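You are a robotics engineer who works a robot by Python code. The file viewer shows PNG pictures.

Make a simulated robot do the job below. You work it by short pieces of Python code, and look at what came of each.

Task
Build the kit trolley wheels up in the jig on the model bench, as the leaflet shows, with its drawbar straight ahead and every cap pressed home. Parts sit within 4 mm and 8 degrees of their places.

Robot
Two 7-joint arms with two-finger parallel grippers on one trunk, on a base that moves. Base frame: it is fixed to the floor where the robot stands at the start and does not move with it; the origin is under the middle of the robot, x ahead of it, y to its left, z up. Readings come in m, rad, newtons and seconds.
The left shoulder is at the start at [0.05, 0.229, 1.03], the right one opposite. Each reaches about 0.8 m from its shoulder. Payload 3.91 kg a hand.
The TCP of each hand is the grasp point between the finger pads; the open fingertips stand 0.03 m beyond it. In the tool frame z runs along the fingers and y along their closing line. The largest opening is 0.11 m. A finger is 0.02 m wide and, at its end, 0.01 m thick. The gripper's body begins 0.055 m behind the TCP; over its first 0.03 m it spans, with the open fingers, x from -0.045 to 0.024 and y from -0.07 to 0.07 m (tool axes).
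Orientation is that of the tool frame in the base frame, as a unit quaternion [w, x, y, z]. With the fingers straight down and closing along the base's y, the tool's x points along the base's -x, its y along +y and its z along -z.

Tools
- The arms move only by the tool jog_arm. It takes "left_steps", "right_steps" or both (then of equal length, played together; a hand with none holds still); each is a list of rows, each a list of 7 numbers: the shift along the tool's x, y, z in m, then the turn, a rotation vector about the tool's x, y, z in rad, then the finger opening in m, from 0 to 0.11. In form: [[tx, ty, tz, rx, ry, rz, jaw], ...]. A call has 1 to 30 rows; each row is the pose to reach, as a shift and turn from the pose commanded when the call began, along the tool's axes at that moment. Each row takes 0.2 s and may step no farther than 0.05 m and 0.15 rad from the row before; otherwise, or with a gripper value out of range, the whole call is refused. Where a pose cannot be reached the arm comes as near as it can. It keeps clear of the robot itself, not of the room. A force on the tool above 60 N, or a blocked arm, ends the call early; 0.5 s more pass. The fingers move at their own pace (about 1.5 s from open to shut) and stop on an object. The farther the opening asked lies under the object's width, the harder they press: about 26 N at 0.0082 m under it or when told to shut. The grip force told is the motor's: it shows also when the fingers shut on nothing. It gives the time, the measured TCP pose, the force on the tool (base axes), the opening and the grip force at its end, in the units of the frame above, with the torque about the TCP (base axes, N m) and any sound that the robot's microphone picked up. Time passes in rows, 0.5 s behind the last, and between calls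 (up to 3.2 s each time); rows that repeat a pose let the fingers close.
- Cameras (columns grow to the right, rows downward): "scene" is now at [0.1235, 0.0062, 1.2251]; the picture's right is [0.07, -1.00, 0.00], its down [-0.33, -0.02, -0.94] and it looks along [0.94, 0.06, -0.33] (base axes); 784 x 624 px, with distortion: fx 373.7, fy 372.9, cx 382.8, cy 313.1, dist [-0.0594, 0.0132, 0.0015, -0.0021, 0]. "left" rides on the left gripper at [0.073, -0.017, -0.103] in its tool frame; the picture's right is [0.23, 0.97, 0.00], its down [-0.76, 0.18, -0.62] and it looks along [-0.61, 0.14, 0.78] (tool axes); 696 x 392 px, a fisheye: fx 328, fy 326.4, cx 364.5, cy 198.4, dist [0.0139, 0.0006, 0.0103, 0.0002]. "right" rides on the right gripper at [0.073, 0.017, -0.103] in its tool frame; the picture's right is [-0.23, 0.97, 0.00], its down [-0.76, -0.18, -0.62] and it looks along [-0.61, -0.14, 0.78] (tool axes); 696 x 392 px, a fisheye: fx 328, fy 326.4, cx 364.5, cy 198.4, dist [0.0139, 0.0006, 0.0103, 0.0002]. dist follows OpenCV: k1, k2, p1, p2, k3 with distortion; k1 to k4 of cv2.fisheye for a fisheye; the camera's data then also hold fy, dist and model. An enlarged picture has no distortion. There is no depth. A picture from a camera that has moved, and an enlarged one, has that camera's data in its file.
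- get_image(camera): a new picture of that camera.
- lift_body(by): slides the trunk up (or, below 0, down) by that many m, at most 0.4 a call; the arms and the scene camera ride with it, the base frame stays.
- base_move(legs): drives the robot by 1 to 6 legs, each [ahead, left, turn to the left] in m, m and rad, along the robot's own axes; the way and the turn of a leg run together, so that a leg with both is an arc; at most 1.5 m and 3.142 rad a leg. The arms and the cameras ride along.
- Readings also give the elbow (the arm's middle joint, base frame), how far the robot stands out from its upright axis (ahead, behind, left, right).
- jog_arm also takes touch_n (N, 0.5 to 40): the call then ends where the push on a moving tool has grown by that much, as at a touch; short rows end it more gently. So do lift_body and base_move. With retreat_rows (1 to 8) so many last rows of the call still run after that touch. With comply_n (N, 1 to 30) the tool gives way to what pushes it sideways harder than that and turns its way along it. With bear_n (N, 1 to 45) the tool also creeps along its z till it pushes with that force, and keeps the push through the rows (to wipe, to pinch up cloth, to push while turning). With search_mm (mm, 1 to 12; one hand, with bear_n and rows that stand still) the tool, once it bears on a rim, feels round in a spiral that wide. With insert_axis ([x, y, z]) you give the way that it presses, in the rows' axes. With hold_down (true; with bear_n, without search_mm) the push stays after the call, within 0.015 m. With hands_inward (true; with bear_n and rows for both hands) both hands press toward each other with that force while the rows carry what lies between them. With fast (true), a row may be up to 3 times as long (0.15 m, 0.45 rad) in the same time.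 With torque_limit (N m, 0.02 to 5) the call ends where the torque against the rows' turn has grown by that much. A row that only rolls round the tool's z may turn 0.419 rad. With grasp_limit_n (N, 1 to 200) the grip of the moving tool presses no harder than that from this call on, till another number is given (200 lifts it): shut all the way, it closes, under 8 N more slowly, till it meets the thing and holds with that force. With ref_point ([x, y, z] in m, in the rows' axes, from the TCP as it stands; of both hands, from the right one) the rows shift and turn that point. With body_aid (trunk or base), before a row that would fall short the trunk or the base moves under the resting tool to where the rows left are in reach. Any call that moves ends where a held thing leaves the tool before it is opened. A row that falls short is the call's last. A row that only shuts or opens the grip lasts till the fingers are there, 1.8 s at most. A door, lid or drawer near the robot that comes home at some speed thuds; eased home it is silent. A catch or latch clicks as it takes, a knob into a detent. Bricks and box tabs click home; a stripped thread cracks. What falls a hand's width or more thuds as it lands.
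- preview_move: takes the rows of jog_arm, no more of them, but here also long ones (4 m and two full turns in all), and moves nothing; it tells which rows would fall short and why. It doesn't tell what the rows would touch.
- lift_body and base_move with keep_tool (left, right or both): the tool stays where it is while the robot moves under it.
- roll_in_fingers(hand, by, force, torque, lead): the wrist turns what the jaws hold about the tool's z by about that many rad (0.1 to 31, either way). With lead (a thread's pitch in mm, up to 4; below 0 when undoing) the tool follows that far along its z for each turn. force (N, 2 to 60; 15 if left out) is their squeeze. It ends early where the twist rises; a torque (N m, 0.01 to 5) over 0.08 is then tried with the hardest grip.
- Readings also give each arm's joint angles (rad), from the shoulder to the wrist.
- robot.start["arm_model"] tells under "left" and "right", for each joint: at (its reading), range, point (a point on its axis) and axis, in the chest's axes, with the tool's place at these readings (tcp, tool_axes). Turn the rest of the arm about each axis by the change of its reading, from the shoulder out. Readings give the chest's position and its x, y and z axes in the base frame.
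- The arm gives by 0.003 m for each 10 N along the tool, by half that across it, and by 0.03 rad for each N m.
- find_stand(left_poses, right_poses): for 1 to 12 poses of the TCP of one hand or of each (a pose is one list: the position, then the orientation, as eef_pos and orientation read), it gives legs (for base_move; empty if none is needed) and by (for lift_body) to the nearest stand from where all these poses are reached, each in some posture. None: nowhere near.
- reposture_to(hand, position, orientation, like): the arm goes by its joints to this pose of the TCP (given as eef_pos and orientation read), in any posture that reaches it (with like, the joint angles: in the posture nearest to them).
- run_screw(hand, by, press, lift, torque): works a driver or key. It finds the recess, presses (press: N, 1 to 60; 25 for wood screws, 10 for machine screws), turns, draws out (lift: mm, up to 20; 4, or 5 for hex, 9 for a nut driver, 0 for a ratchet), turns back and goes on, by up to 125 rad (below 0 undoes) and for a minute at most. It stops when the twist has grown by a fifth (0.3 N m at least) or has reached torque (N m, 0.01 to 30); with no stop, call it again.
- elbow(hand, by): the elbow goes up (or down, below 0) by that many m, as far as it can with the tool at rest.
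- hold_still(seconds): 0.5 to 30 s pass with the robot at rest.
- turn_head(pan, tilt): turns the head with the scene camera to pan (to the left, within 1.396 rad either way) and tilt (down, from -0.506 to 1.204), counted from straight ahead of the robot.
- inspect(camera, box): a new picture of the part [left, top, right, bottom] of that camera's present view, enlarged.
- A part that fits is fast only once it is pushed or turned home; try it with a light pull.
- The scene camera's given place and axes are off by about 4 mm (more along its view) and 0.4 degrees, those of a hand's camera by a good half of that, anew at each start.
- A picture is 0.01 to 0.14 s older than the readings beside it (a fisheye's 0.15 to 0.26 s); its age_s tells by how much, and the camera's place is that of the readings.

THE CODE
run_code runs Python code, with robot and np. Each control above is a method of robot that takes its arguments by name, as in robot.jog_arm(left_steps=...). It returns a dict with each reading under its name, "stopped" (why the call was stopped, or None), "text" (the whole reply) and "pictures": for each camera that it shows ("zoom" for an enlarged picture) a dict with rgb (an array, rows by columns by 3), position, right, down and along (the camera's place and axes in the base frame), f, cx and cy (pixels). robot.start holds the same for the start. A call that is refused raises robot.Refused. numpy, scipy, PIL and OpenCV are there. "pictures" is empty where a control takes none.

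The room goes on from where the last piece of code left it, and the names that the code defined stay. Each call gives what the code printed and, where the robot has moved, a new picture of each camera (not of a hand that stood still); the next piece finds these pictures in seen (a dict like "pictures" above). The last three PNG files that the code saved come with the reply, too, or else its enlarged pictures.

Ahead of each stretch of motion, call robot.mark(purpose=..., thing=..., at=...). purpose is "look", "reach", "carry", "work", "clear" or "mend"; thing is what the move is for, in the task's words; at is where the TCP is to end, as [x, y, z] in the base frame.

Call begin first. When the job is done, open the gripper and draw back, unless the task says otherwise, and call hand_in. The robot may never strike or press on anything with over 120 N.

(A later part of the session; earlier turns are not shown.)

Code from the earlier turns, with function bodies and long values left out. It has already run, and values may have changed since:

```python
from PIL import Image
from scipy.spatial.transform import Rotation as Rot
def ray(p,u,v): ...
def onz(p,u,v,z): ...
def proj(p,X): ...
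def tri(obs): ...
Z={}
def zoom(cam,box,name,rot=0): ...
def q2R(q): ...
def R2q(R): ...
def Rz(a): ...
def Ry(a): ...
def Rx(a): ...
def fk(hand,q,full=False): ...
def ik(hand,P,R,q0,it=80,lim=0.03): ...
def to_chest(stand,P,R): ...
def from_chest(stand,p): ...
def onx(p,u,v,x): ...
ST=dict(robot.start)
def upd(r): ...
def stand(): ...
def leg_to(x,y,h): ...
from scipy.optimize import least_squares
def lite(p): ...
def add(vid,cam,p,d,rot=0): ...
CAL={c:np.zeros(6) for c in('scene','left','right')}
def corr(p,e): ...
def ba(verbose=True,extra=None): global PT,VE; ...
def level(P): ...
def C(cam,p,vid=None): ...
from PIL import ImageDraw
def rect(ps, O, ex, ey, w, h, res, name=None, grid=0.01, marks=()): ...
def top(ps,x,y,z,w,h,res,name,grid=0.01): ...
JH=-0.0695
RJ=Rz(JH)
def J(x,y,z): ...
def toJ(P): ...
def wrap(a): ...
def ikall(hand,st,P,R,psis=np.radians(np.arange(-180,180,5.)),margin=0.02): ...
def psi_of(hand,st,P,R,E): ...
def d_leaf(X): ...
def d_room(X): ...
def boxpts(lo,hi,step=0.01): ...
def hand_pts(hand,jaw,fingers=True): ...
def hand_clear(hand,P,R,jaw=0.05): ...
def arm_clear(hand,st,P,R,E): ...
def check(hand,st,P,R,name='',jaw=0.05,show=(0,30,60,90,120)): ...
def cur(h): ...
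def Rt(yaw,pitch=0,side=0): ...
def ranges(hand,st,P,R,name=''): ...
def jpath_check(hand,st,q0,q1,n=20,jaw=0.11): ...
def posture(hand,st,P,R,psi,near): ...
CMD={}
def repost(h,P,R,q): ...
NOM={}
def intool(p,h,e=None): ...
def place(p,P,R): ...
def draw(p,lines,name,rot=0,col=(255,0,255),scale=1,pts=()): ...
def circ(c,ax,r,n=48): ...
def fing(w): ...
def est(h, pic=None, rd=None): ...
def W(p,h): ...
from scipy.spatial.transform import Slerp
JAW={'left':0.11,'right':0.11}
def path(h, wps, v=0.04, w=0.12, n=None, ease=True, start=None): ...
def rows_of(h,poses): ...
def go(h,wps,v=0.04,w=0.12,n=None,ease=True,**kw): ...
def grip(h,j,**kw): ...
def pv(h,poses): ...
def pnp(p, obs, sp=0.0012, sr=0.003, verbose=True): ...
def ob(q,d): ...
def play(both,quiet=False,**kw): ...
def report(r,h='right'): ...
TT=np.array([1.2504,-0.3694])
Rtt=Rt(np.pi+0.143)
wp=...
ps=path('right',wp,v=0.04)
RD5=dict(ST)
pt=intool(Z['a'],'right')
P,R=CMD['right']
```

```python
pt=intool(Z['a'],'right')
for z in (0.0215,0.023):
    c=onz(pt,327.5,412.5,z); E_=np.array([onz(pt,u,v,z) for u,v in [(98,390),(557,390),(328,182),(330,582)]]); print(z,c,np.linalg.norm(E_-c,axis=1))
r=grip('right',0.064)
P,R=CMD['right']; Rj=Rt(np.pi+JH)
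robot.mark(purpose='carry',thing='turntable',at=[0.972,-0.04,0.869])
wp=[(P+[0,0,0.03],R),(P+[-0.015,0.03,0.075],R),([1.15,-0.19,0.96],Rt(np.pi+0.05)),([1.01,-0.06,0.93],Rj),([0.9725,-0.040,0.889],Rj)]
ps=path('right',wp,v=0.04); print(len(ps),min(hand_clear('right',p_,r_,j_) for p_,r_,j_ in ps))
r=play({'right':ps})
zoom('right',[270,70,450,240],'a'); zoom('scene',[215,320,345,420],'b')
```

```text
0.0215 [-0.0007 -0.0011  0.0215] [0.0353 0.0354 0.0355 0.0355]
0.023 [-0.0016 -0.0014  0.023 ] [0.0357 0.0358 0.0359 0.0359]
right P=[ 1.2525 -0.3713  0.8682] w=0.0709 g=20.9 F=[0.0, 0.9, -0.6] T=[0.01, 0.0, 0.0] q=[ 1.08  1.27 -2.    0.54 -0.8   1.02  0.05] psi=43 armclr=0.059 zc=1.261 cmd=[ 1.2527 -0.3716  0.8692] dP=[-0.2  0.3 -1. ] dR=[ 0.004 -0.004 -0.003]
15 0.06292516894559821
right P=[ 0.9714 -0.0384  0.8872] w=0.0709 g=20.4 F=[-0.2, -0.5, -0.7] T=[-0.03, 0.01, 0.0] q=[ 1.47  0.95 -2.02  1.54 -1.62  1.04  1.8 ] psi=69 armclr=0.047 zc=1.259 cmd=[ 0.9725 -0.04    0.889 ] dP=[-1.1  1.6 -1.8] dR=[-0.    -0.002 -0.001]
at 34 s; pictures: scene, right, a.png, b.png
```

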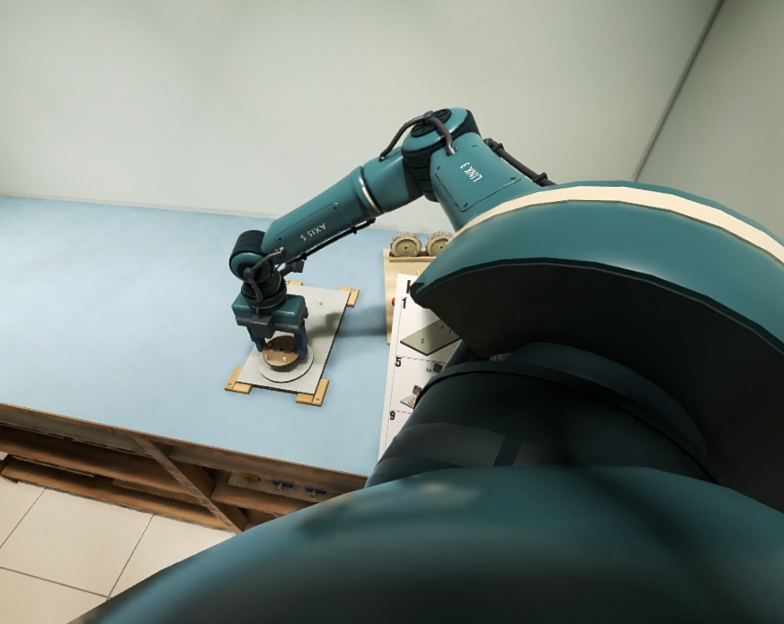

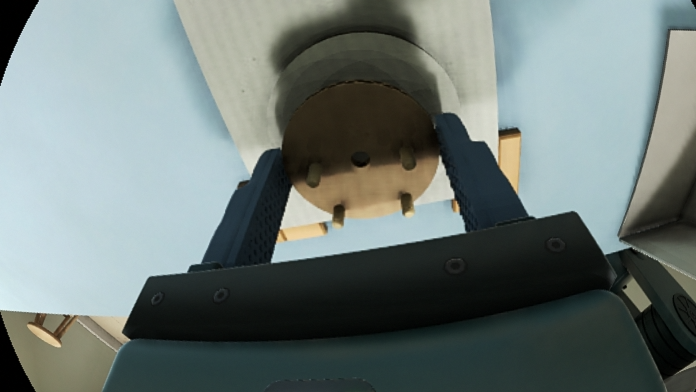

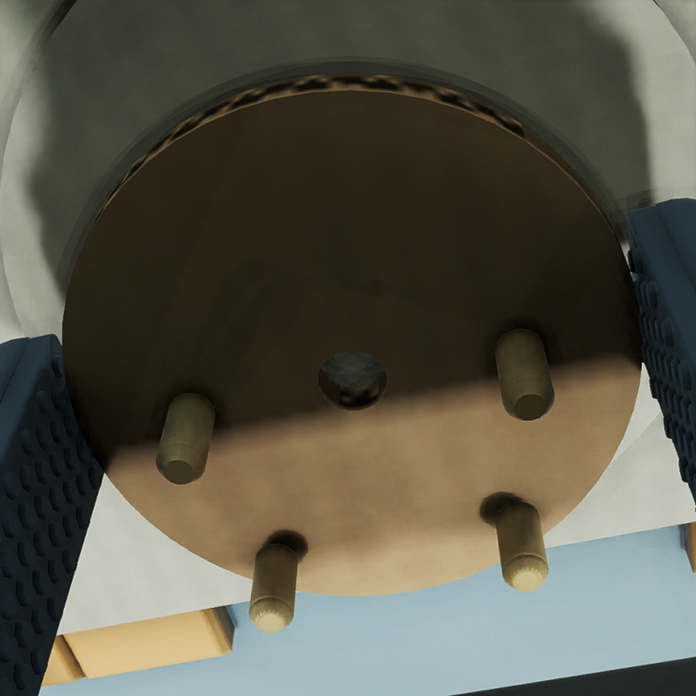

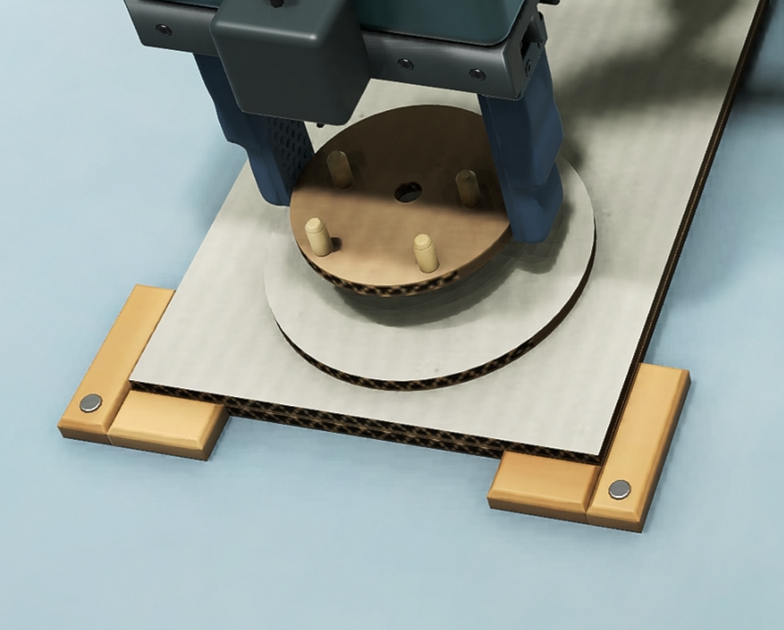

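```python
from scipy.ndimage import map_coordinates, gaussian_filter
def seg(A,B,n=40): return np.linspace(np.array(A,float),np.array(B,float),n)
def edges(p,curve,srch=8,thr=4.0):
    # strongest colour edge across each point of a projected curve
    im=p.setdefault('_f',None)
    if im is None: im=p['_f']=gaussian_filter(p['rgb'].astype(np.float32),(0.8,0.8,0))
    uv=proj(p,curve); t=np.gradient(uv,axis=0); t/=np.linalg.norm(t,axis=1)[:,None]+1e-9; nn=np.stack([-t[:,1],t[:,0]],1)
    s=np.arange(-srch,srch+.01,0.5); prof=0
    for k in(-2,0,2):
        xy=uv[:,None]+s[None,:,None]*nn[:,None]+k*t[:,None]
        prof=prof+np.stack([map_coordinates(im[...,c],[xy[...,1],xy[...,0]],order=1,mode='nearest') for c in range(3)],-1)/3
    g=np.linalg.norm(np.gradient(prof,0.5,axis=1),axis=2); i=g.argmax(1); ii=np.clip(i,1,len(s)-2); k=np.arange(len(i))
    den=g[k,ii-1]-2*g[k,ii]+g[k,ii+1]; off=s[ii]+0.25*(g[k,ii-1]-g[k,ii+1])/np.where(np.abs(den)<1e-6,-1e-6,den)
    H,W_=im.shape[:2]
    ok=(g[k,i]>thr)&(i==ii)&(uv[:,0]>3)&(uv[:,1]>3)&(uv[:,0]<W_-4)&(uv[:,1]<H-4)
    return ok,uv+off[:,None]*nn,nn
def fit(views,O,R0,sp=(.002,)*3,sr=(.004,)*3,srch=(10,5,2.5),thr=4.0,name=None,pts=(),verbose=True):
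    # views: list of (placed picture, curves in the object's frame); pts: (picture, X, u, v). Returns the object's pose.
    O=np.array(O,float); pri=np.r_[sp,sr]; x=np.zeros(6)
    def T(x,X): return np.asarray(X)@(Rot.from_rotvec(x[3:]).as_matrix()@R0).T+O+x[:3]
    for s_ in srch:
        M=[]
        for p,cs in views:
            for c in cs:
                ok,uv,nn=edges(p,T(x,c),s_,thr)
                if ok.any(): M.append((p,np.asarray(c)[ok],uv[ok],nn[ok]))
        def res(x): return np.concatenate([((proj(p,T(x,X))-uv)*nn).sum(1) for p,X,uv,nn in M]+[2*(proj(p,T(x,[X]))[0]-[u,v]) for p,X,u,v in pts])
        def full(x):
            e=res(x); c=max(0.7,s_/5); return np.r_[np.sign(e)*c*np.sqrt(np.log1p((e/c)**2)),x/pri]
        x=least_squares(full,x,x_scale=1e-3).x
    e=res(x)
    if verbose: print('fit',np.round(x*1000,2),'n',len(e),'med %.2f'%np.median(np.abs(e)),'in<1px %d'%(np.abs(e)<1).sum())
    if name:
        for k,(p,cs) in enumerate(views):
            im=Image.fromarray(p['rgb']); d=ImageDraw.Draw(im)
            for c in cs:
                for u,v in proj(p,T(x,c)): d.ellipse([u-.8,v-.8,u+.8,v+.8],fill=(255,0,255))
            im.save(name+('%d'%k if k else '')+'.png')
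    return O+x[:3],Rot.from_rotvec(x[3:]).as_matrix()@R0
def arc(c,r,a0,a1,n=40,R=np.eye(3)):
    t=np.radians(np.linspace(a0,a1,n)); return np.array(c)+r*np.stack([np.cos(t),np.sin(t),0*t],1)@R.T
JO=np.array([0.9722,-0.0396,0]); 
for n in('pFL','pFR','pBL','pBR','pegL','pegR','sFL','sFR','sBL','sBR'): print(n,toJ(PT[n]))
PJ={n:toJ(PT[n]) for n in PT}
za=Z['a']; pa=W(za,'right'); Pe,Re=est('right',za)
Ot,Rtt_=fit([(intool(za,'right'),[arc([0,0,0],0.0355,-75,75),arc([0,0,0],0.0355,125,235),circ([0,0,0],[0,0,1],0.00425,24)])],[-0.001,0,0.0217],np.eye(3),sr=(.01,.01,1e-5),name='a')
print('turntable in tool',Ot,Rtt_[:,2])
zc=zoom('right',[170,0,530,250],'c'); pc=W(zc,'right')
cs=[seg(PJ['pFL']+[0.075,0,0],PJ['pBL'],60),seg(PJ['pFR']+[0.06,0,0],PJ['pBR'],60),seg(PJ['pFL']*.8+PJ['pFR']*.2,PJ['pFL']*.2+PJ['pFR']*.8,40),arc([0,0,0.8396],0.0513,-65,65)]
Oj,Rj_=fit([(pc,[c-[0,0,0.84] for c in cs])],JO+[0,0,0.84],RJ,name='c')
print('pin in tool',Re.T@(Oj+Rj_@[0,0,0.013]-Pe))
```

```text
pFL [-0.0618  0.0743  0.8331]
pFR [-0.062  -0.0745  0.8331]
pBL [0.2113 0.0742 0.8331]
pBR [ 0.2113 -0.0749  0.833 ]
pegL [0.1591 0.0205 0.8457]
pegR [ 0.1591 -0.0213  0.8456]
sFL [-0.0706  0.0837  0.8305]
sFR [-0.0708 -0.0837  0.8305]
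sBL [0.2208 0.0836 0.8305]
sBR [ 0.2205 -0.0839  0.8305]
fit [ 0.14  0.12  0.07 -0.14 -5.23  0.  ] n 95 med 0.30 in<1px 79
turntable in tool [-0.0009  0.0001  0.0218] [-0.0052  0.0001  1.    ]
fit [-2.33 -0.2  -3.48 10.22  2.57  4.1 ] n 112 med 0.30 in<1px 106
pin in tool [-0.0013  0.0014  0.0375]
at 34 s; pictures: a.png, c.png
```

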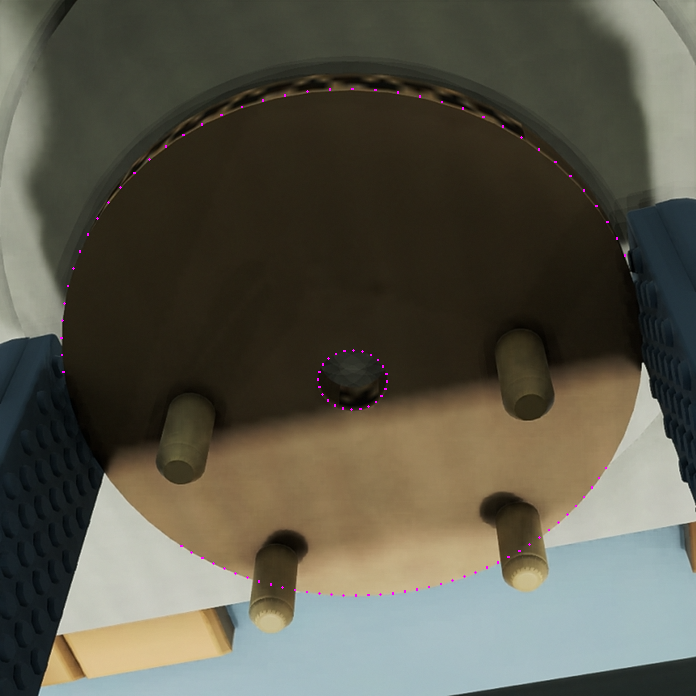

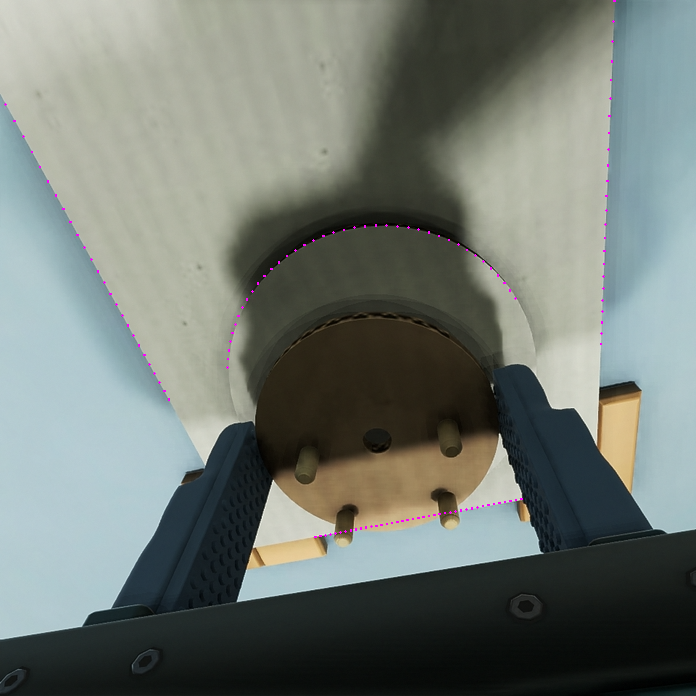

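```python
zb_=Z['b']
fs=pnp(C('scene',zb_),ob(zb_,dict(sFL=(91,402.5),sFR=(620,489),pFL=(131,380.5),pFR=(600,455))),sp=0.0015,sr=0.002); sb=fs(zb_)
# hand camera in the jig's true frame
Rc_=RJ@Rj_.T; ph=dict(pa); ph['position']=JO+[0,0,0.84]+Rc_@(pa['position']-Oj)
for k in('right','down','along'): ph[k]=Rc_@pa[k]
for n,u1,u2 in (('hole',(352.5,380),(408,192)),('A',(180,471),(336,155)),('B',(271,622),(314.5,223)),('C',(527,581),(423,239)),('D',(530.5,406),(466,174))):
    X,e=tri([(ph,*u1),(sb,*u2)]); print(n,toJ(X),np.round(e,4))
print(ph['position'],pa['position'])
old=dict(CAL); ba(extra=level,verbose=False); print(CAL, {k:VE[k] for k in('r1','r2','r3','r4','r5')})
for n in('pin','disc','tt','yel','blue4','cap4','blue1','blue2','pFL','pFR'): print(n,PT[n])
```

```text
pnp [-0.5  0.1  0.7  0.2  0.2  0.6] res [ 0.5  0.9  0.6  0.7  0.1 -1.2 -1.3 -0.5]
hole [-0.0011  0.0018  0.866 ] [0.0001 0.0001]
A [-0.0007  0.0227  0.8791] [0.0002 0.0002]
B [-0.0269  0.019   0.8792] [0.0003 0.0003]
C [-0.0273 -0.0152  0.8797] [0.0004 0.0004]
D [-0.0012 -0.0194  0.8795] [0.0002 0.0002]
[ 1.0448 -0.0612  0.9935] [ 1.043  -0.0627  0.9896]
{'scene': array([-0.001 ,  0.0004,  0.0054,  0.0022,  0.0053, -0.0001]), 'left': array([ 0.0005, -0.0017, -0.0012, -0.0018, -0.0022, -0.0005]), 'right': array([ 0.0021, -0.0003, -0.0013,  0.0023, -0.001 , -0.0004])} {'r1': array([ 0.0007,  0.0006,  0.0002,  0.0013,  0.    , -0.0001]), 'r2': array([-0.0002, -0.0014,  0.0003, -0.0003,  0.0004, -0.0004]), 'r3': array([-0.0003,  0.0006, -0.0015, -0.0004, -0.0009,  0.0005]), 'r4': array([ 0.0001,  0.0005, -0.0004, -0.0002,  0.0001,  0.0001]), 'r5': array([ 0.0002, -0.0005,  0.0007,  0.0002, -0.    , -0.0001])}
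pin [ 0.9721 -0.0398  0.8521]
disc [ 1.2321 -0.2677  0.8452]
tt [ 1.251  -0.3704  0.8451]
yel [ 1.2215 -0.5526  0.8401]
blue4 [ 1.2512 -0.5438  0.8413]
cap4 [ 1.1841 -0.5402  0.8399]
blue1 [ 1.1618 -0.2924  0.8412]
blue2 [ 1.1502 -0.325   0.8409]
pFL [0.9155 0.0388 0.8323]
pFR [ 0.9049 -0.1098  0.8323]
at 34 s; pictures: none, as the robot has not moved
```

```python
P,R=CMD['right']; P1=P+RJ@[0.0009,-0.0017,-0.003]
r=go('right',[(P1,R),(P1+[0,0,-0.020],R)],v=0.0035,ease=False,touch_n=5)
zoom('right',[270,70,450,240],'a'); zoom('scene',[235,330,335,410],'b')
```

```text
right P=[ 0.973  -0.0419  0.8687] w=0.0709 g=20.7 F=[-0.1, 3.2, 0.0] T=[0.07, 0.0, 0.02] q=[ 1.42  0.94 -2.02  1.51 -1.63  1.    1.78] psi=69 armclr=0.034 zc=1.259 cmd=[ 0.9733 -0.0418  0.8687] dP=[-0.3 -0.1  0. ] dR=[0.002 0.002 0.001]
    stopped in row 7 (right hand): the force on the tool changed by as much as was asked; the commanded pose now lies on the row's line, as far along as the tool got
at 36 s; pictures: scene, right, a.png, b.png
```

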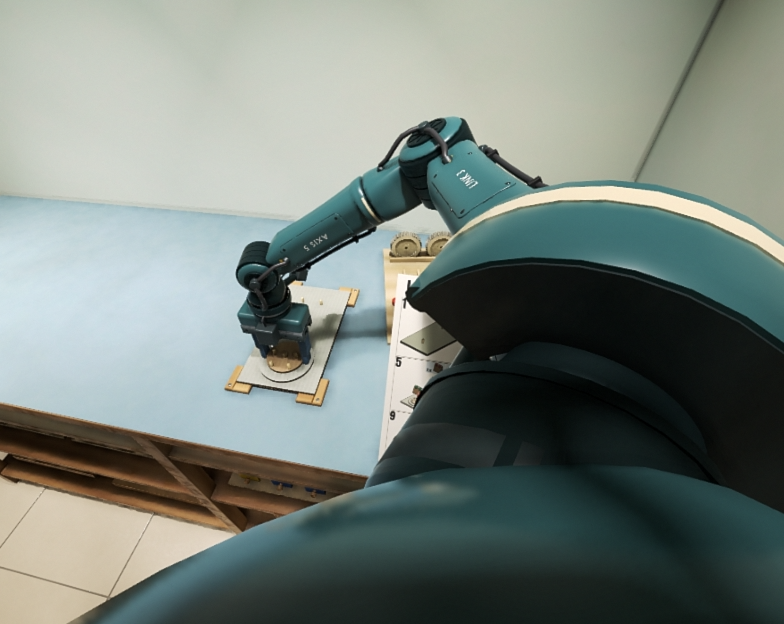

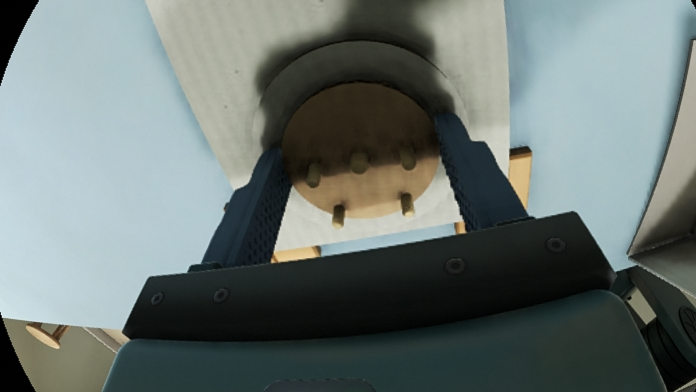

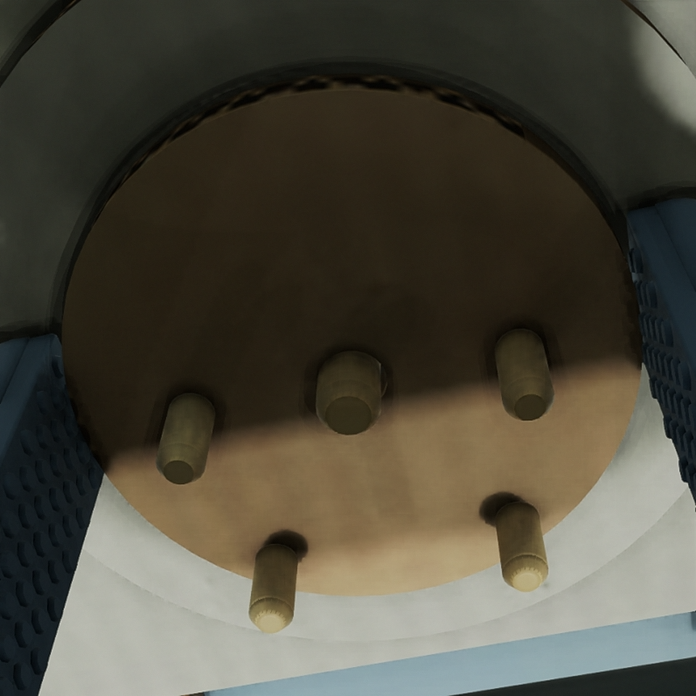

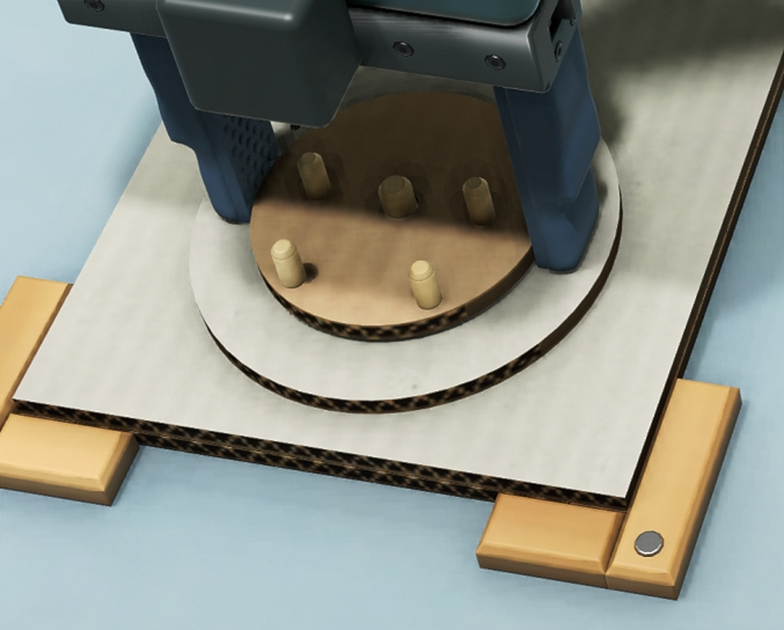

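```python
def path(h,wps,v=0.04,w=0.12,n=None,ease=True,start=None):
    P0,R0=start or CMD[h]; Ps=[P0];Rs=[R0];Js=[JAW[h]]; L=[]
    for wp in wps:
        Ps.append(np.array(wp[0],float) if wp[0] is not None else Ps[-1]); Rs.append(wp[1] if len(wp)>1 and wp[1] is not None else Rs[-1]); Js.append(wp[2] if len(wp)>2 and wp[2] is not None else Js[-1])
        vv=wp[3] if len(wp)>3 else v
        L.append(max(np.linalg.norm(Ps[-1]-Ps[-2])/vv,Rot.from_matrix(Rs[-1]@Rs[-2].T).magnitude()/w,1e-3))
    s=np.r_[0,np.cumsum(L)]; N=n or int(np.ceil(s[-1]+(2 if ease and s[-1]>0.5 else 0)))
    wt=np.ones(N)
    if ease and N>=3: wt[0]=0.5; wt[-1]=0.35; wt[-2]=min(wt[-2],0.75)
    t=np.clip(np.cumsum(wt)/wt.sum()*s[-1],0,s[-1]); sl=Slerp(s,Rot.from_matrix(Rs)); Ps=np.array(Ps)
    return [(np.array([np.interp(x,s,Ps[:,k]) for k in range(3)]),sl(x).as_matrix(),float(np.interp(x,s,Js))) for x in t]
P,R=CMD['right']
robot.mark(purpose='clear',thing='turntable',at=[float(P[0]),float(P[1]),0.91])
r=grip('right',0.082)
Y=PT['yel']; Ry_=Rt(np.pi+0.0)
wp=[(P+[0,0,0.03],R,0.082),([1.01,-0.065,0.94],R,0.08),([1.15,-0.22,0.975],Ry_,0.06),([1.205,-0.48,0.965],Ry_,0.04),([Y[0],Y[1],0.925],Ry_,0.034),([Y[0],Y[1],0.895],Ry_,0.034,0.015)]
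ps=path('right',wp,v=0.042); print(len(ps),min(hand_clear('right',p_,r_,j_) for p_,r_,j_ in ps)); pv('right',ps+[(np.array([Y[0],Y[1],0.861]),Ry_,0.034)])
for z in (0.895,0.861): ranges('right',stand(),[Y[0],Y[1],z],Ry_)
```

```text
right P=[ 0.9732 -0.0418  0.8675] w=0.0820 g=0.1 F=[0.1, -0.2, 1.4] T=[-0.02, 0.02, -0.02] q=[ 1.42  0.94 -2.02  1.51 -1.63  1.    1.79] psi=68 armclr=0.036 zc=1.259 cmd=[ 0.9733 -0.0418  0.8687] dP=[-0.1 -0.  -1.2] dR=[ 0.     0.002 -0.001]
20 0.07700495334827384
every row is in reach
         d=0.591
      b0 [(-90, -50), (35, 120)] best 0.081 at 35 q=[-1.11  1.5   0.12  0.65 -0.7   1.01 -0.13]
      b1 [(-90, -50)] best 0.073 at -50 q=[ 1.33  1.2   2.54  0.65 -2.16 -1.07  2.51]
      b2 [(95, 120)] best 0.012 at 95 q=[ 2.55  1.95 -2.53  0.65 -1.75  1.32 -0.01]
         d=0.602
      b0 [(-90, -80), (-5, 120)] best 0.059 at 0 q=[ 0.8   1.41 -2.38  0.49 -0.    0.97 -0.35]
      b1 [(-90, -80), (20, 40)] best 0.055 at 20 q=[ 0.26  1.44 -1.51  0.49  2.75 -0.99  2.89]
      b2 [(40, 40), (115, 120)] best 0.045 at 40 q=[ 2.91  1.74  2.46  0.49 -0.78  1.03 -0.16]
      b3 [(40, 40)] best 0.045 at 40 q=[ 2.91  1.74  2.46  0.49  2.36 -1.03  2.98]
at 37 s; pictures: scene, right
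```

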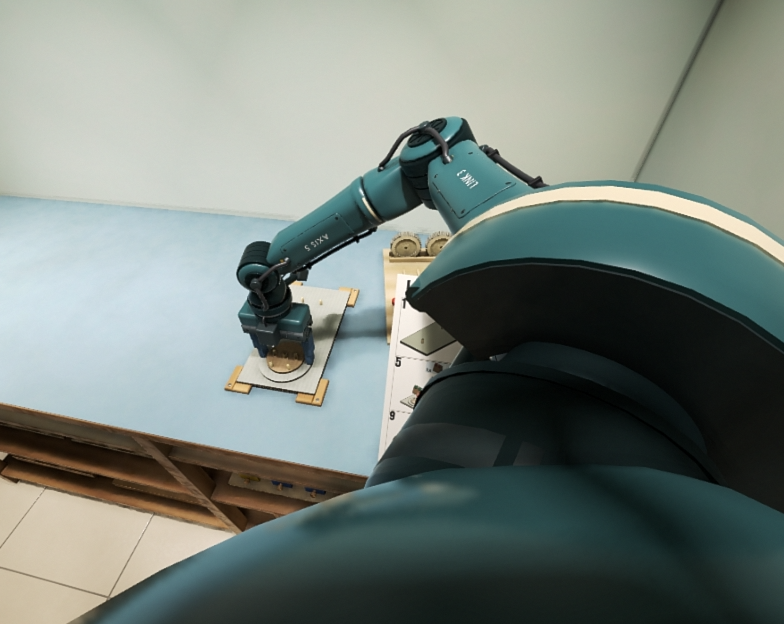

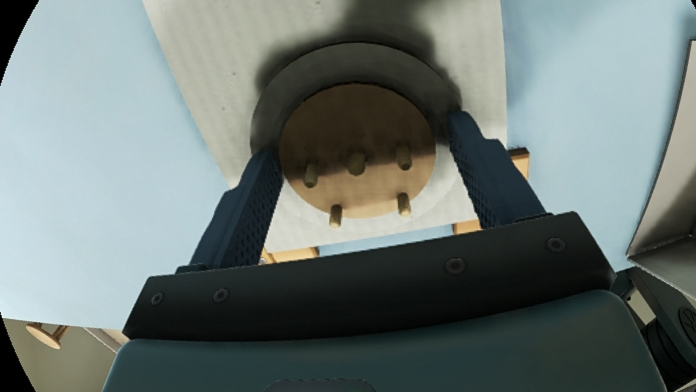

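```python
robot.mark(purpose='reach',thing='yellow cap',at=[float(Y[0]),float(Y[1]),0.861])
r=play({'right':ps})
RD6=dict(ST)
zoom('right',[300,60,430,190],'a')
```

```text
right P=[ 1.2223 -0.5542  0.8927] w=0.0337 g=0.0 F=[0.1, 0.2, 0.0] T=[-0.01, 0.01, 0.01] q=[ 1.28  1.54 -2.58  0.62 -0.33  0.97 -0.24] psi=19 armclr=0.090 zc=1.259 cmd=[ 1.2215 -0.5526  0.895 ] dP=[ 0.8 -1.6 -2.3] dR=[ 0.002 -0.     0.   ]
at 41 s; pictures: scene, right, a.png
```

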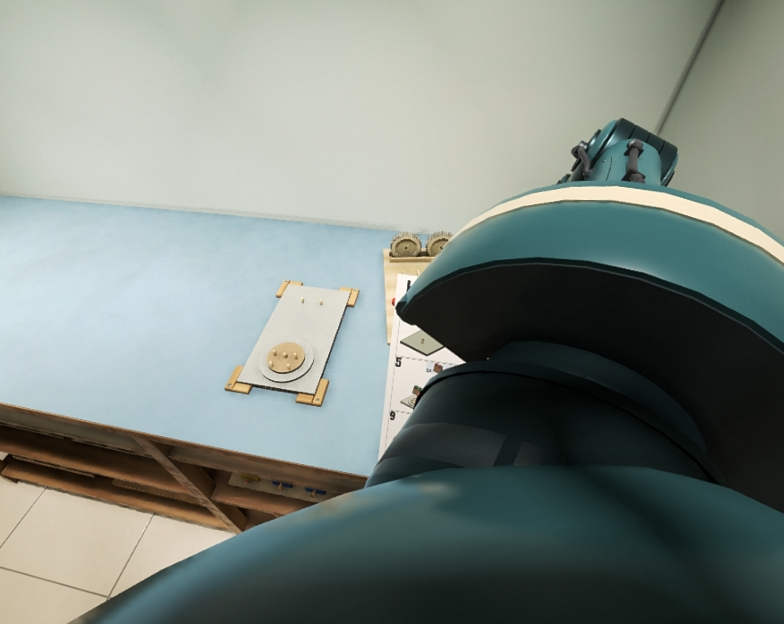

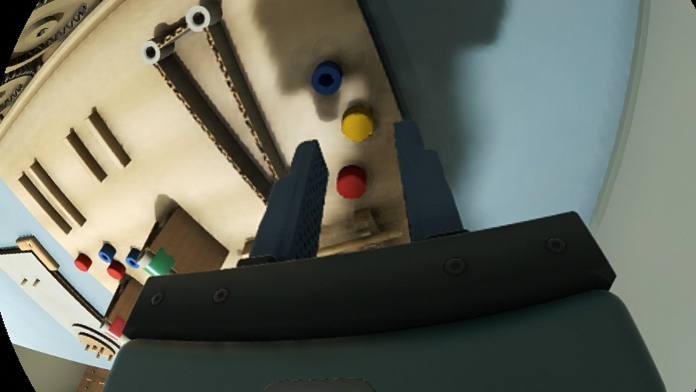

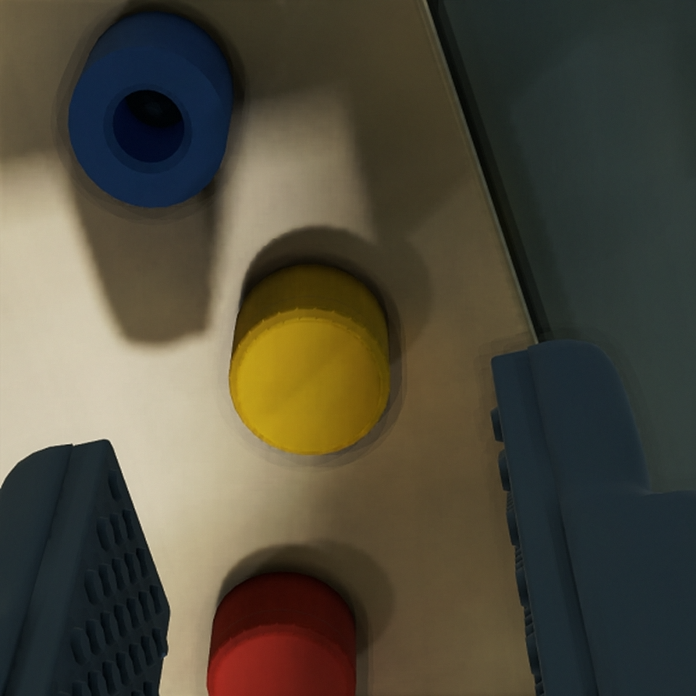

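```python
za=Z['a']; pw=W(za,'right'); Pe,Re=est('right',za); print(Pe)
def cyl_from(p,c_uv,side_uv,bot_uv,ztop):
    c=onz(p,*c_uv,ztop); r_=np.linalg.norm(onz(p,*side_uv,ztop)-c)
    hs=np.linspace(0.005,0.02,151); e=[abs(np.linalg.norm((onz(p,*bot_uv,ztop-h_)-c)[:2])-r_) for h_ in hs]
    return c,r_,hs[np.argmin(e)]
for zt in (0.839,0.840,0.841):
    print('yel',cyl_from(pw,(309.5,383),(230,381),(312,264),zt),'blue',cyl_from(pw,(148.5,127),(69.5,124),(158,12),zt+.001))
print('hole r',np.linalg.norm(onz(pw,112.5,126,.841)-onz(pw,148.5,126,.841)),np.linalg.norm(onz(pw,105,126,.841)-onz(pw,148.5,126,.841)))
c5=place(intool(Z['c5'],'right'),*est('right',Z['c5'],RD5))
print(tri([(pw,309.5,383),(c5,383,369)]),tri([(pw,148.5,127),(c5,436.5,177)]))
add('r6','right',za,dict(yel=(309.5,384),blue4=(148.5,127)))
zoom('right',[130,0,300,215],'db6'); zoom('right',[310,150,400,260],'c6')
```

```text
[ 1.2226 -0.5541  0.8929]
yel (array([ 1.222 , -0.5524,  0.839 ]), np.float64(0.00839704181819338), np.float64(0.0114)) blue (array([ 1.2516, -0.5439,  0.84  ]), np.float64(0.00747565988560161), np.float64(0.011))
yel (array([ 1.2225, -0.5525,  0.84  ]), np.float64(0.008343630978524284), np.float64(0.0113)) blue (array([ 1.2519, -0.5441,  0.841 ]), np.float64(0.007427805267797992), np.float64(0.011))
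yel (array([ 1.223 , -0.5526,  0.841 ]), np.float64(0.00829022013885508), np.float64(0.0113)) blue (array([ 1.2522, -0.5443,  0.842 ]), np.float64(0.007379950649994491), np.float64(0.0109))
hole r 0.0033944386600647546 0.0041016667291084025
(array([ 1.2222, -0.5525,  0.8404]), [0.00043687986525922857, 0.00043687986525868695]) (array([ 1.2515, -0.5441,  0.8412]), [0.0004020726389426142, 0.00040207263894295563])
at 41 s; pictures: db6.png, c6.png
```

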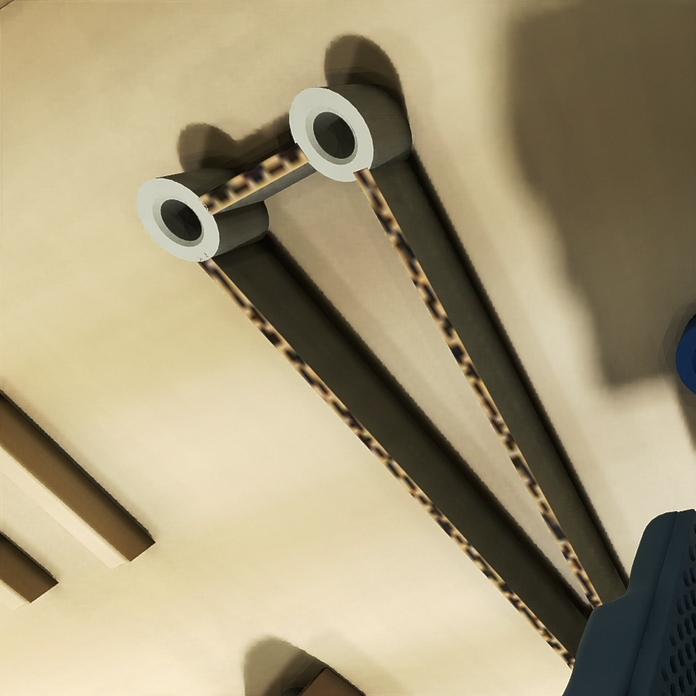

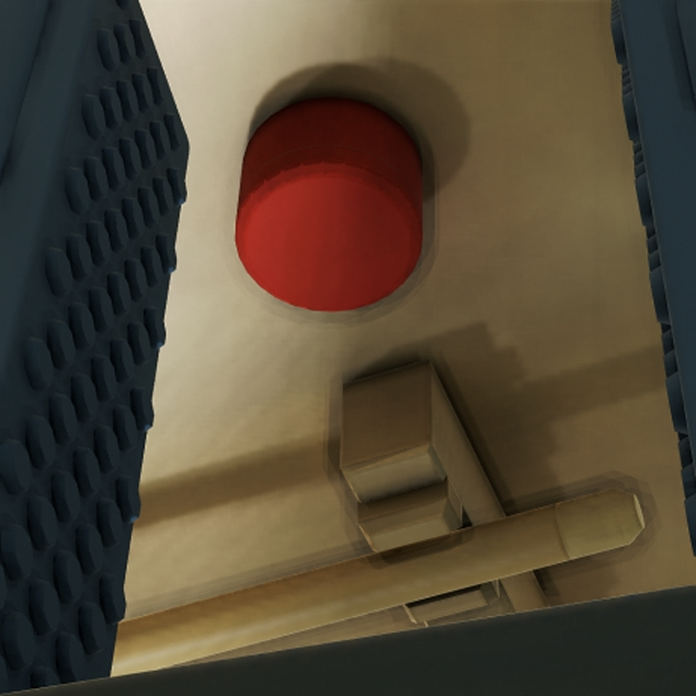

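```python
add('r6','right',Z['db6'],dict(dbL=(179,219.5),dbR=(331,134)))
add('r5','right',Z['db5'],dict(dbL=(154.5,238),dbR=(336,192.5)))
add('r6','right',Z['c6'],dict(cap4=(329,238)))
P,R=CMD['right']
r=go('right',[(P+[-0.0002,0.0016,-0.0324],R,0.028)],v=0.012)
zoom('right',[300,90,430,220],'a')
pt=intool(Z['a'],'right')
```

```text
right P=[ 1.2216 -0.5508  0.8619] w=0.0286 g=0.0 F=[0.0, -0.2, 0.2] T=[-0.02, 0.03, -0.04] q=[ 0.88  1.39 -2.54  0.48  0.1   0.98 -0.37] psi=-6 armclr=0.059 zc=1.259 cmd=[ 1.2213 -0.551   0.8626] dP=[ 0.3  0.2 -0.7] dR=[0.004 0.002 0.002]
at 42 s; pictures: scene, right, a.png
```

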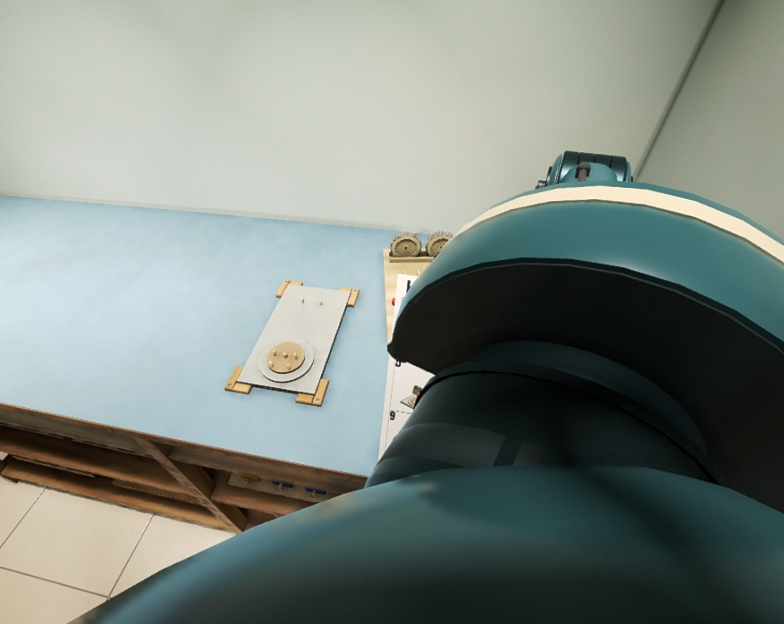

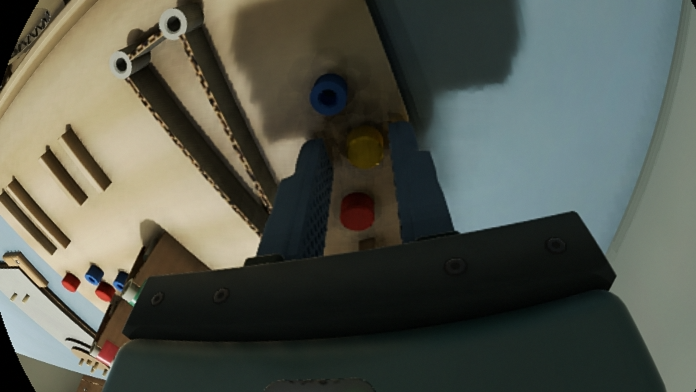

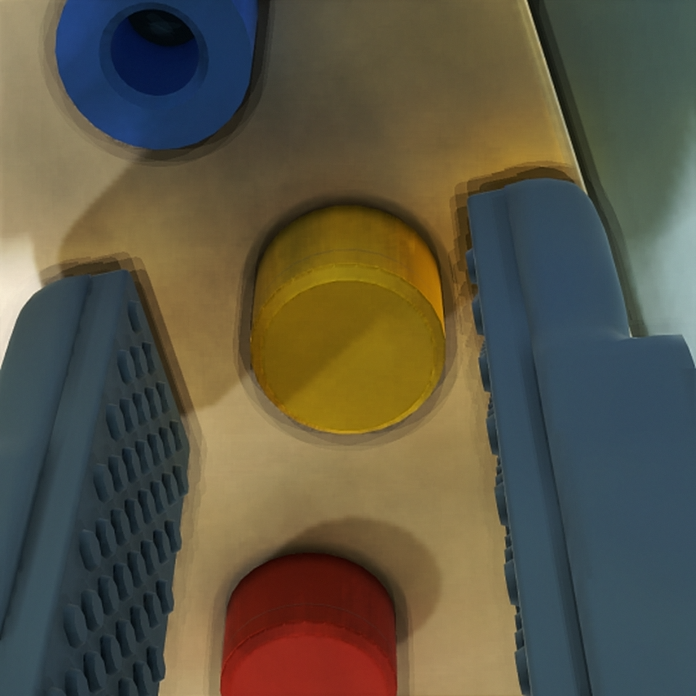

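```python
def est(h,pic=None,rd=None):
    rd=rd or ST; P=np.array(rd[h+'_eef_pos']); R=q2R(rd[h+'_orientation'])
    if pic is not None:
        B=np.stack([pic['right'],pic['down'],pic['along']],1); Bn=np.stack(NOM[h][1:],1)
        R=Rot.concatenate([Rot.from_matrix(B@Bn.T),Rot.from_matrix(R)]).mean().as_matrix()
        P=0.7*P+0.3*(np.array(pic['position'])-R@NOM[h][0])
    return P,R
for z in (0.020,0.0215,0.023): print(onz(pt,348,353,z),np.linalg.norm(onz(pt,251,350,z)-onz(pt,348,353,z)))
r=grip('right',0.006)
P,R=CMD['right']; Rj=Rt(1.5*np.pi+JH)
robot.mark(purpose='carry',thing='yellow cap',at=[0.972,-0.04,0.88])
wp=[(P+[0,0,0.03],R,None,0.02),(P+[-0.015,0.05,0.095],Rt(np.pi+0.15)),([1.14,-0.24,0.975],Rt(np.pi+0.8)),([1.01,-0.07,0.945],Rt(np.pi+1.4)),([0.9722,-0.0400,0.925],Rj),([0.9722,-0.0400,0.897],Rj,None,0.01)]
ps=path('right',wp,v=0.042); print(len(ps),min(hand_clear('right',p_,r_,j_) for p_,r_,j_ in ps)); pv('right',ps)
```

```text
[0.0025 0.0032 0.02  ] 0.008230174794642633
[0.0016 0.003  0.0215] 0.008330270063360345
[0.0008 0.0028 0.023 ] 0.008430365332078065
right P=[ 1.2217 -0.5507  0.862 ] w=0.0161 g=25.7 F=[-0.8, 0.5, -0.3] T=[-0.01, -0.01, 0.01] q=[ 0.88  1.39 -2.54  0.48  0.1   0.98 -0.37] psi=-6 armclr=0.059 zc=1.259 cmd=[ 1.2213 -0.551   0.8626] dP=[ 0.4  0.3 -0.6] dR=[ 0.004 -0.     0.002]
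22 0.08183482256477001
every row is in reach
at 43 s; pictures: scene, right
```

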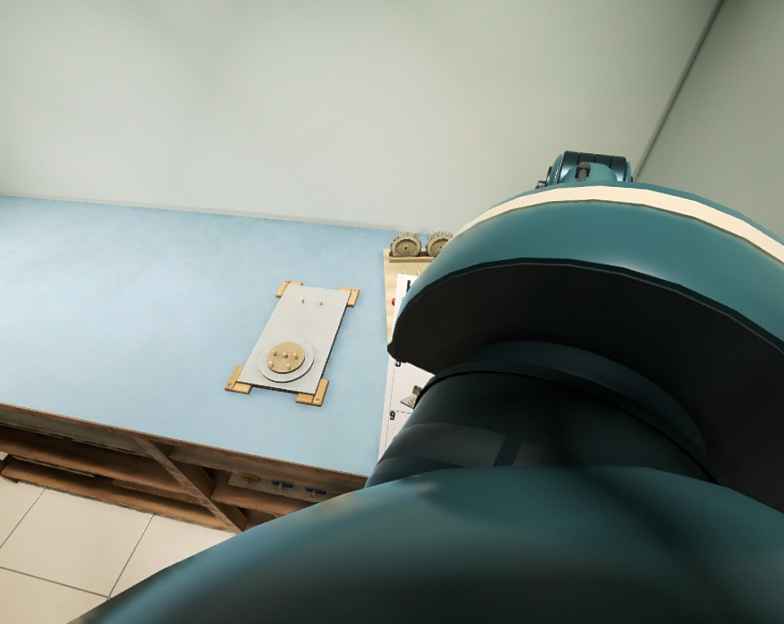

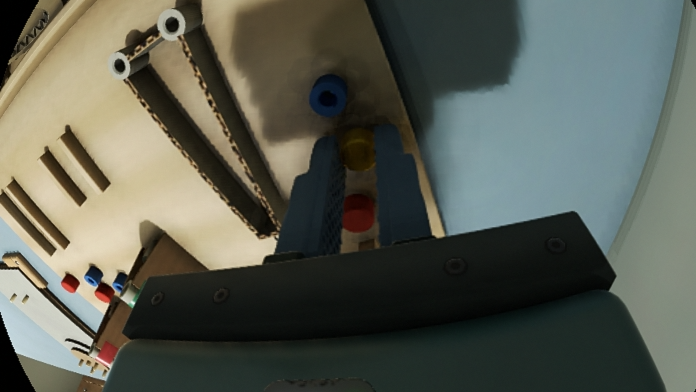

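```python
T_=J(0,-0.0016,0)
wp=[(P+[0,0,0.03],R,None,0.02),(P+[-0.015,0.05,0.095],Rt(np.pi+0.15)),([1.14,-0.24,0.975],Rt(np.pi+0.8)),([1.01,-0.07,0.955],Rt(np.pi+1.4)),(T_+[0,0,0.935],Rj),(T_+[0,0,0.912],Rj,None,0.01)]
r=go('right',wp,v=0.042)
zoom('right',[305,80,415,190],'a'); zoom('scene',[235,320,335,400],'b')
```

```text
right P=[ 0.9717 -0.0427  0.9111] w=0.0161 g=26.3 F=[-0.4, -0.1, -0.5] T=[0.0, -0.01, 0.03] q=[ 1.14  1.03 -1.49  1.6  -1.8   1.29  0.2 ] psi=87 armclr=0.020 zc=1.257 cmd=[ 0.9721 -0.0412  0.912 ] dP=[-0.4 -1.5 -0.9] dR=[ 0.004  0.001 -0.004]
at 48 s; pictures: scene, right, a.png, b.png
```

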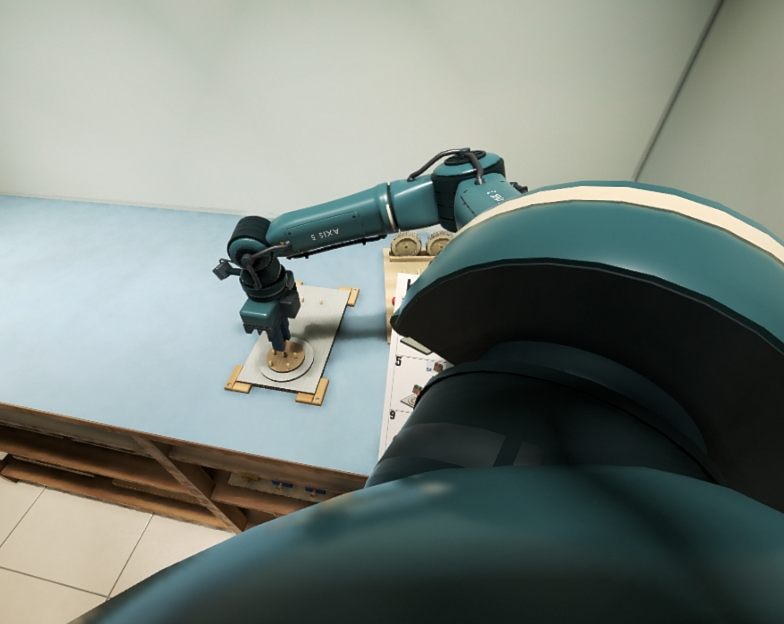

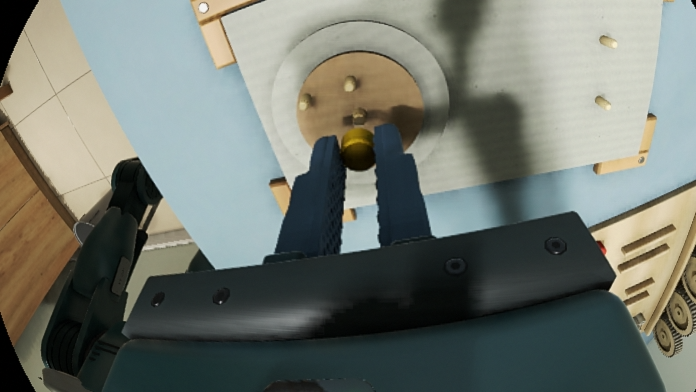

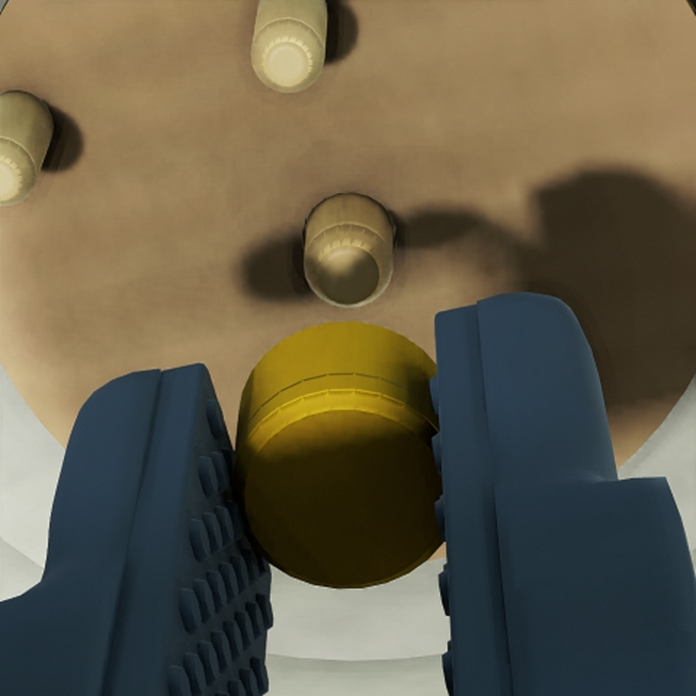

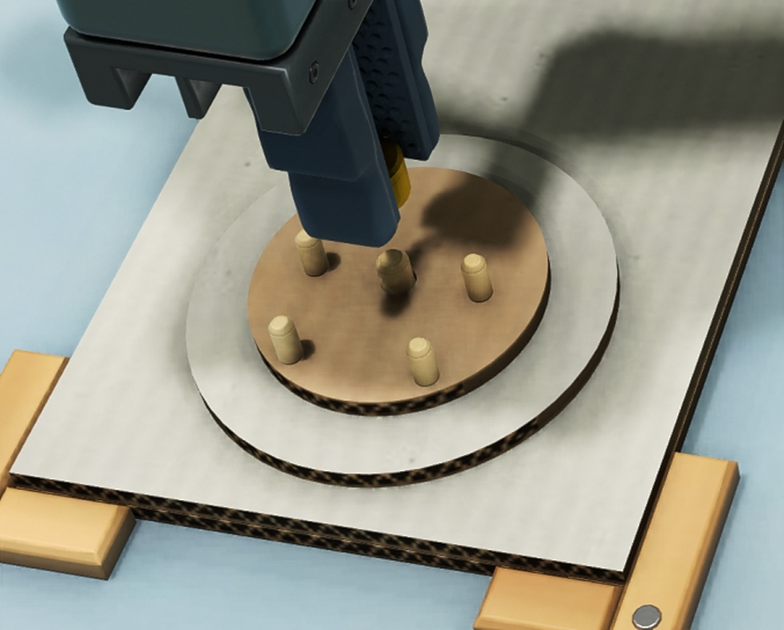

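```python
print(ST['right_elbow'])
r=upd(robot.elbow(hand='right',by=0.06)); report(r); print(ST['right_elbow'])
zoom('right',[305,80,415,190],'a'); zoom('right',[185,0,480,200],'c')
```

```text
[0.9896, -0.3322, 1.1883]
right P=[ 0.9717 -0.0428  0.9113] w=0.0161 g=26.0 F=[-0.6, -1.1, 0.1] T=[-0.01, 0.0, -0.01] q=[ 1.52  0.99 -2.    1.6  -1.62  1.09  0.24] psi=72 armclr=0.053 zc=1.259 cmd=[ 0.9721 -0.0412  0.912 ] dP=[-0.4 -1.6 -0.7] dR=[ 0.004  0.001 -0.004]
[0.9962, -0.3086, 1.2379]
at 49 s; pictures: scene, a.png, c.png
```

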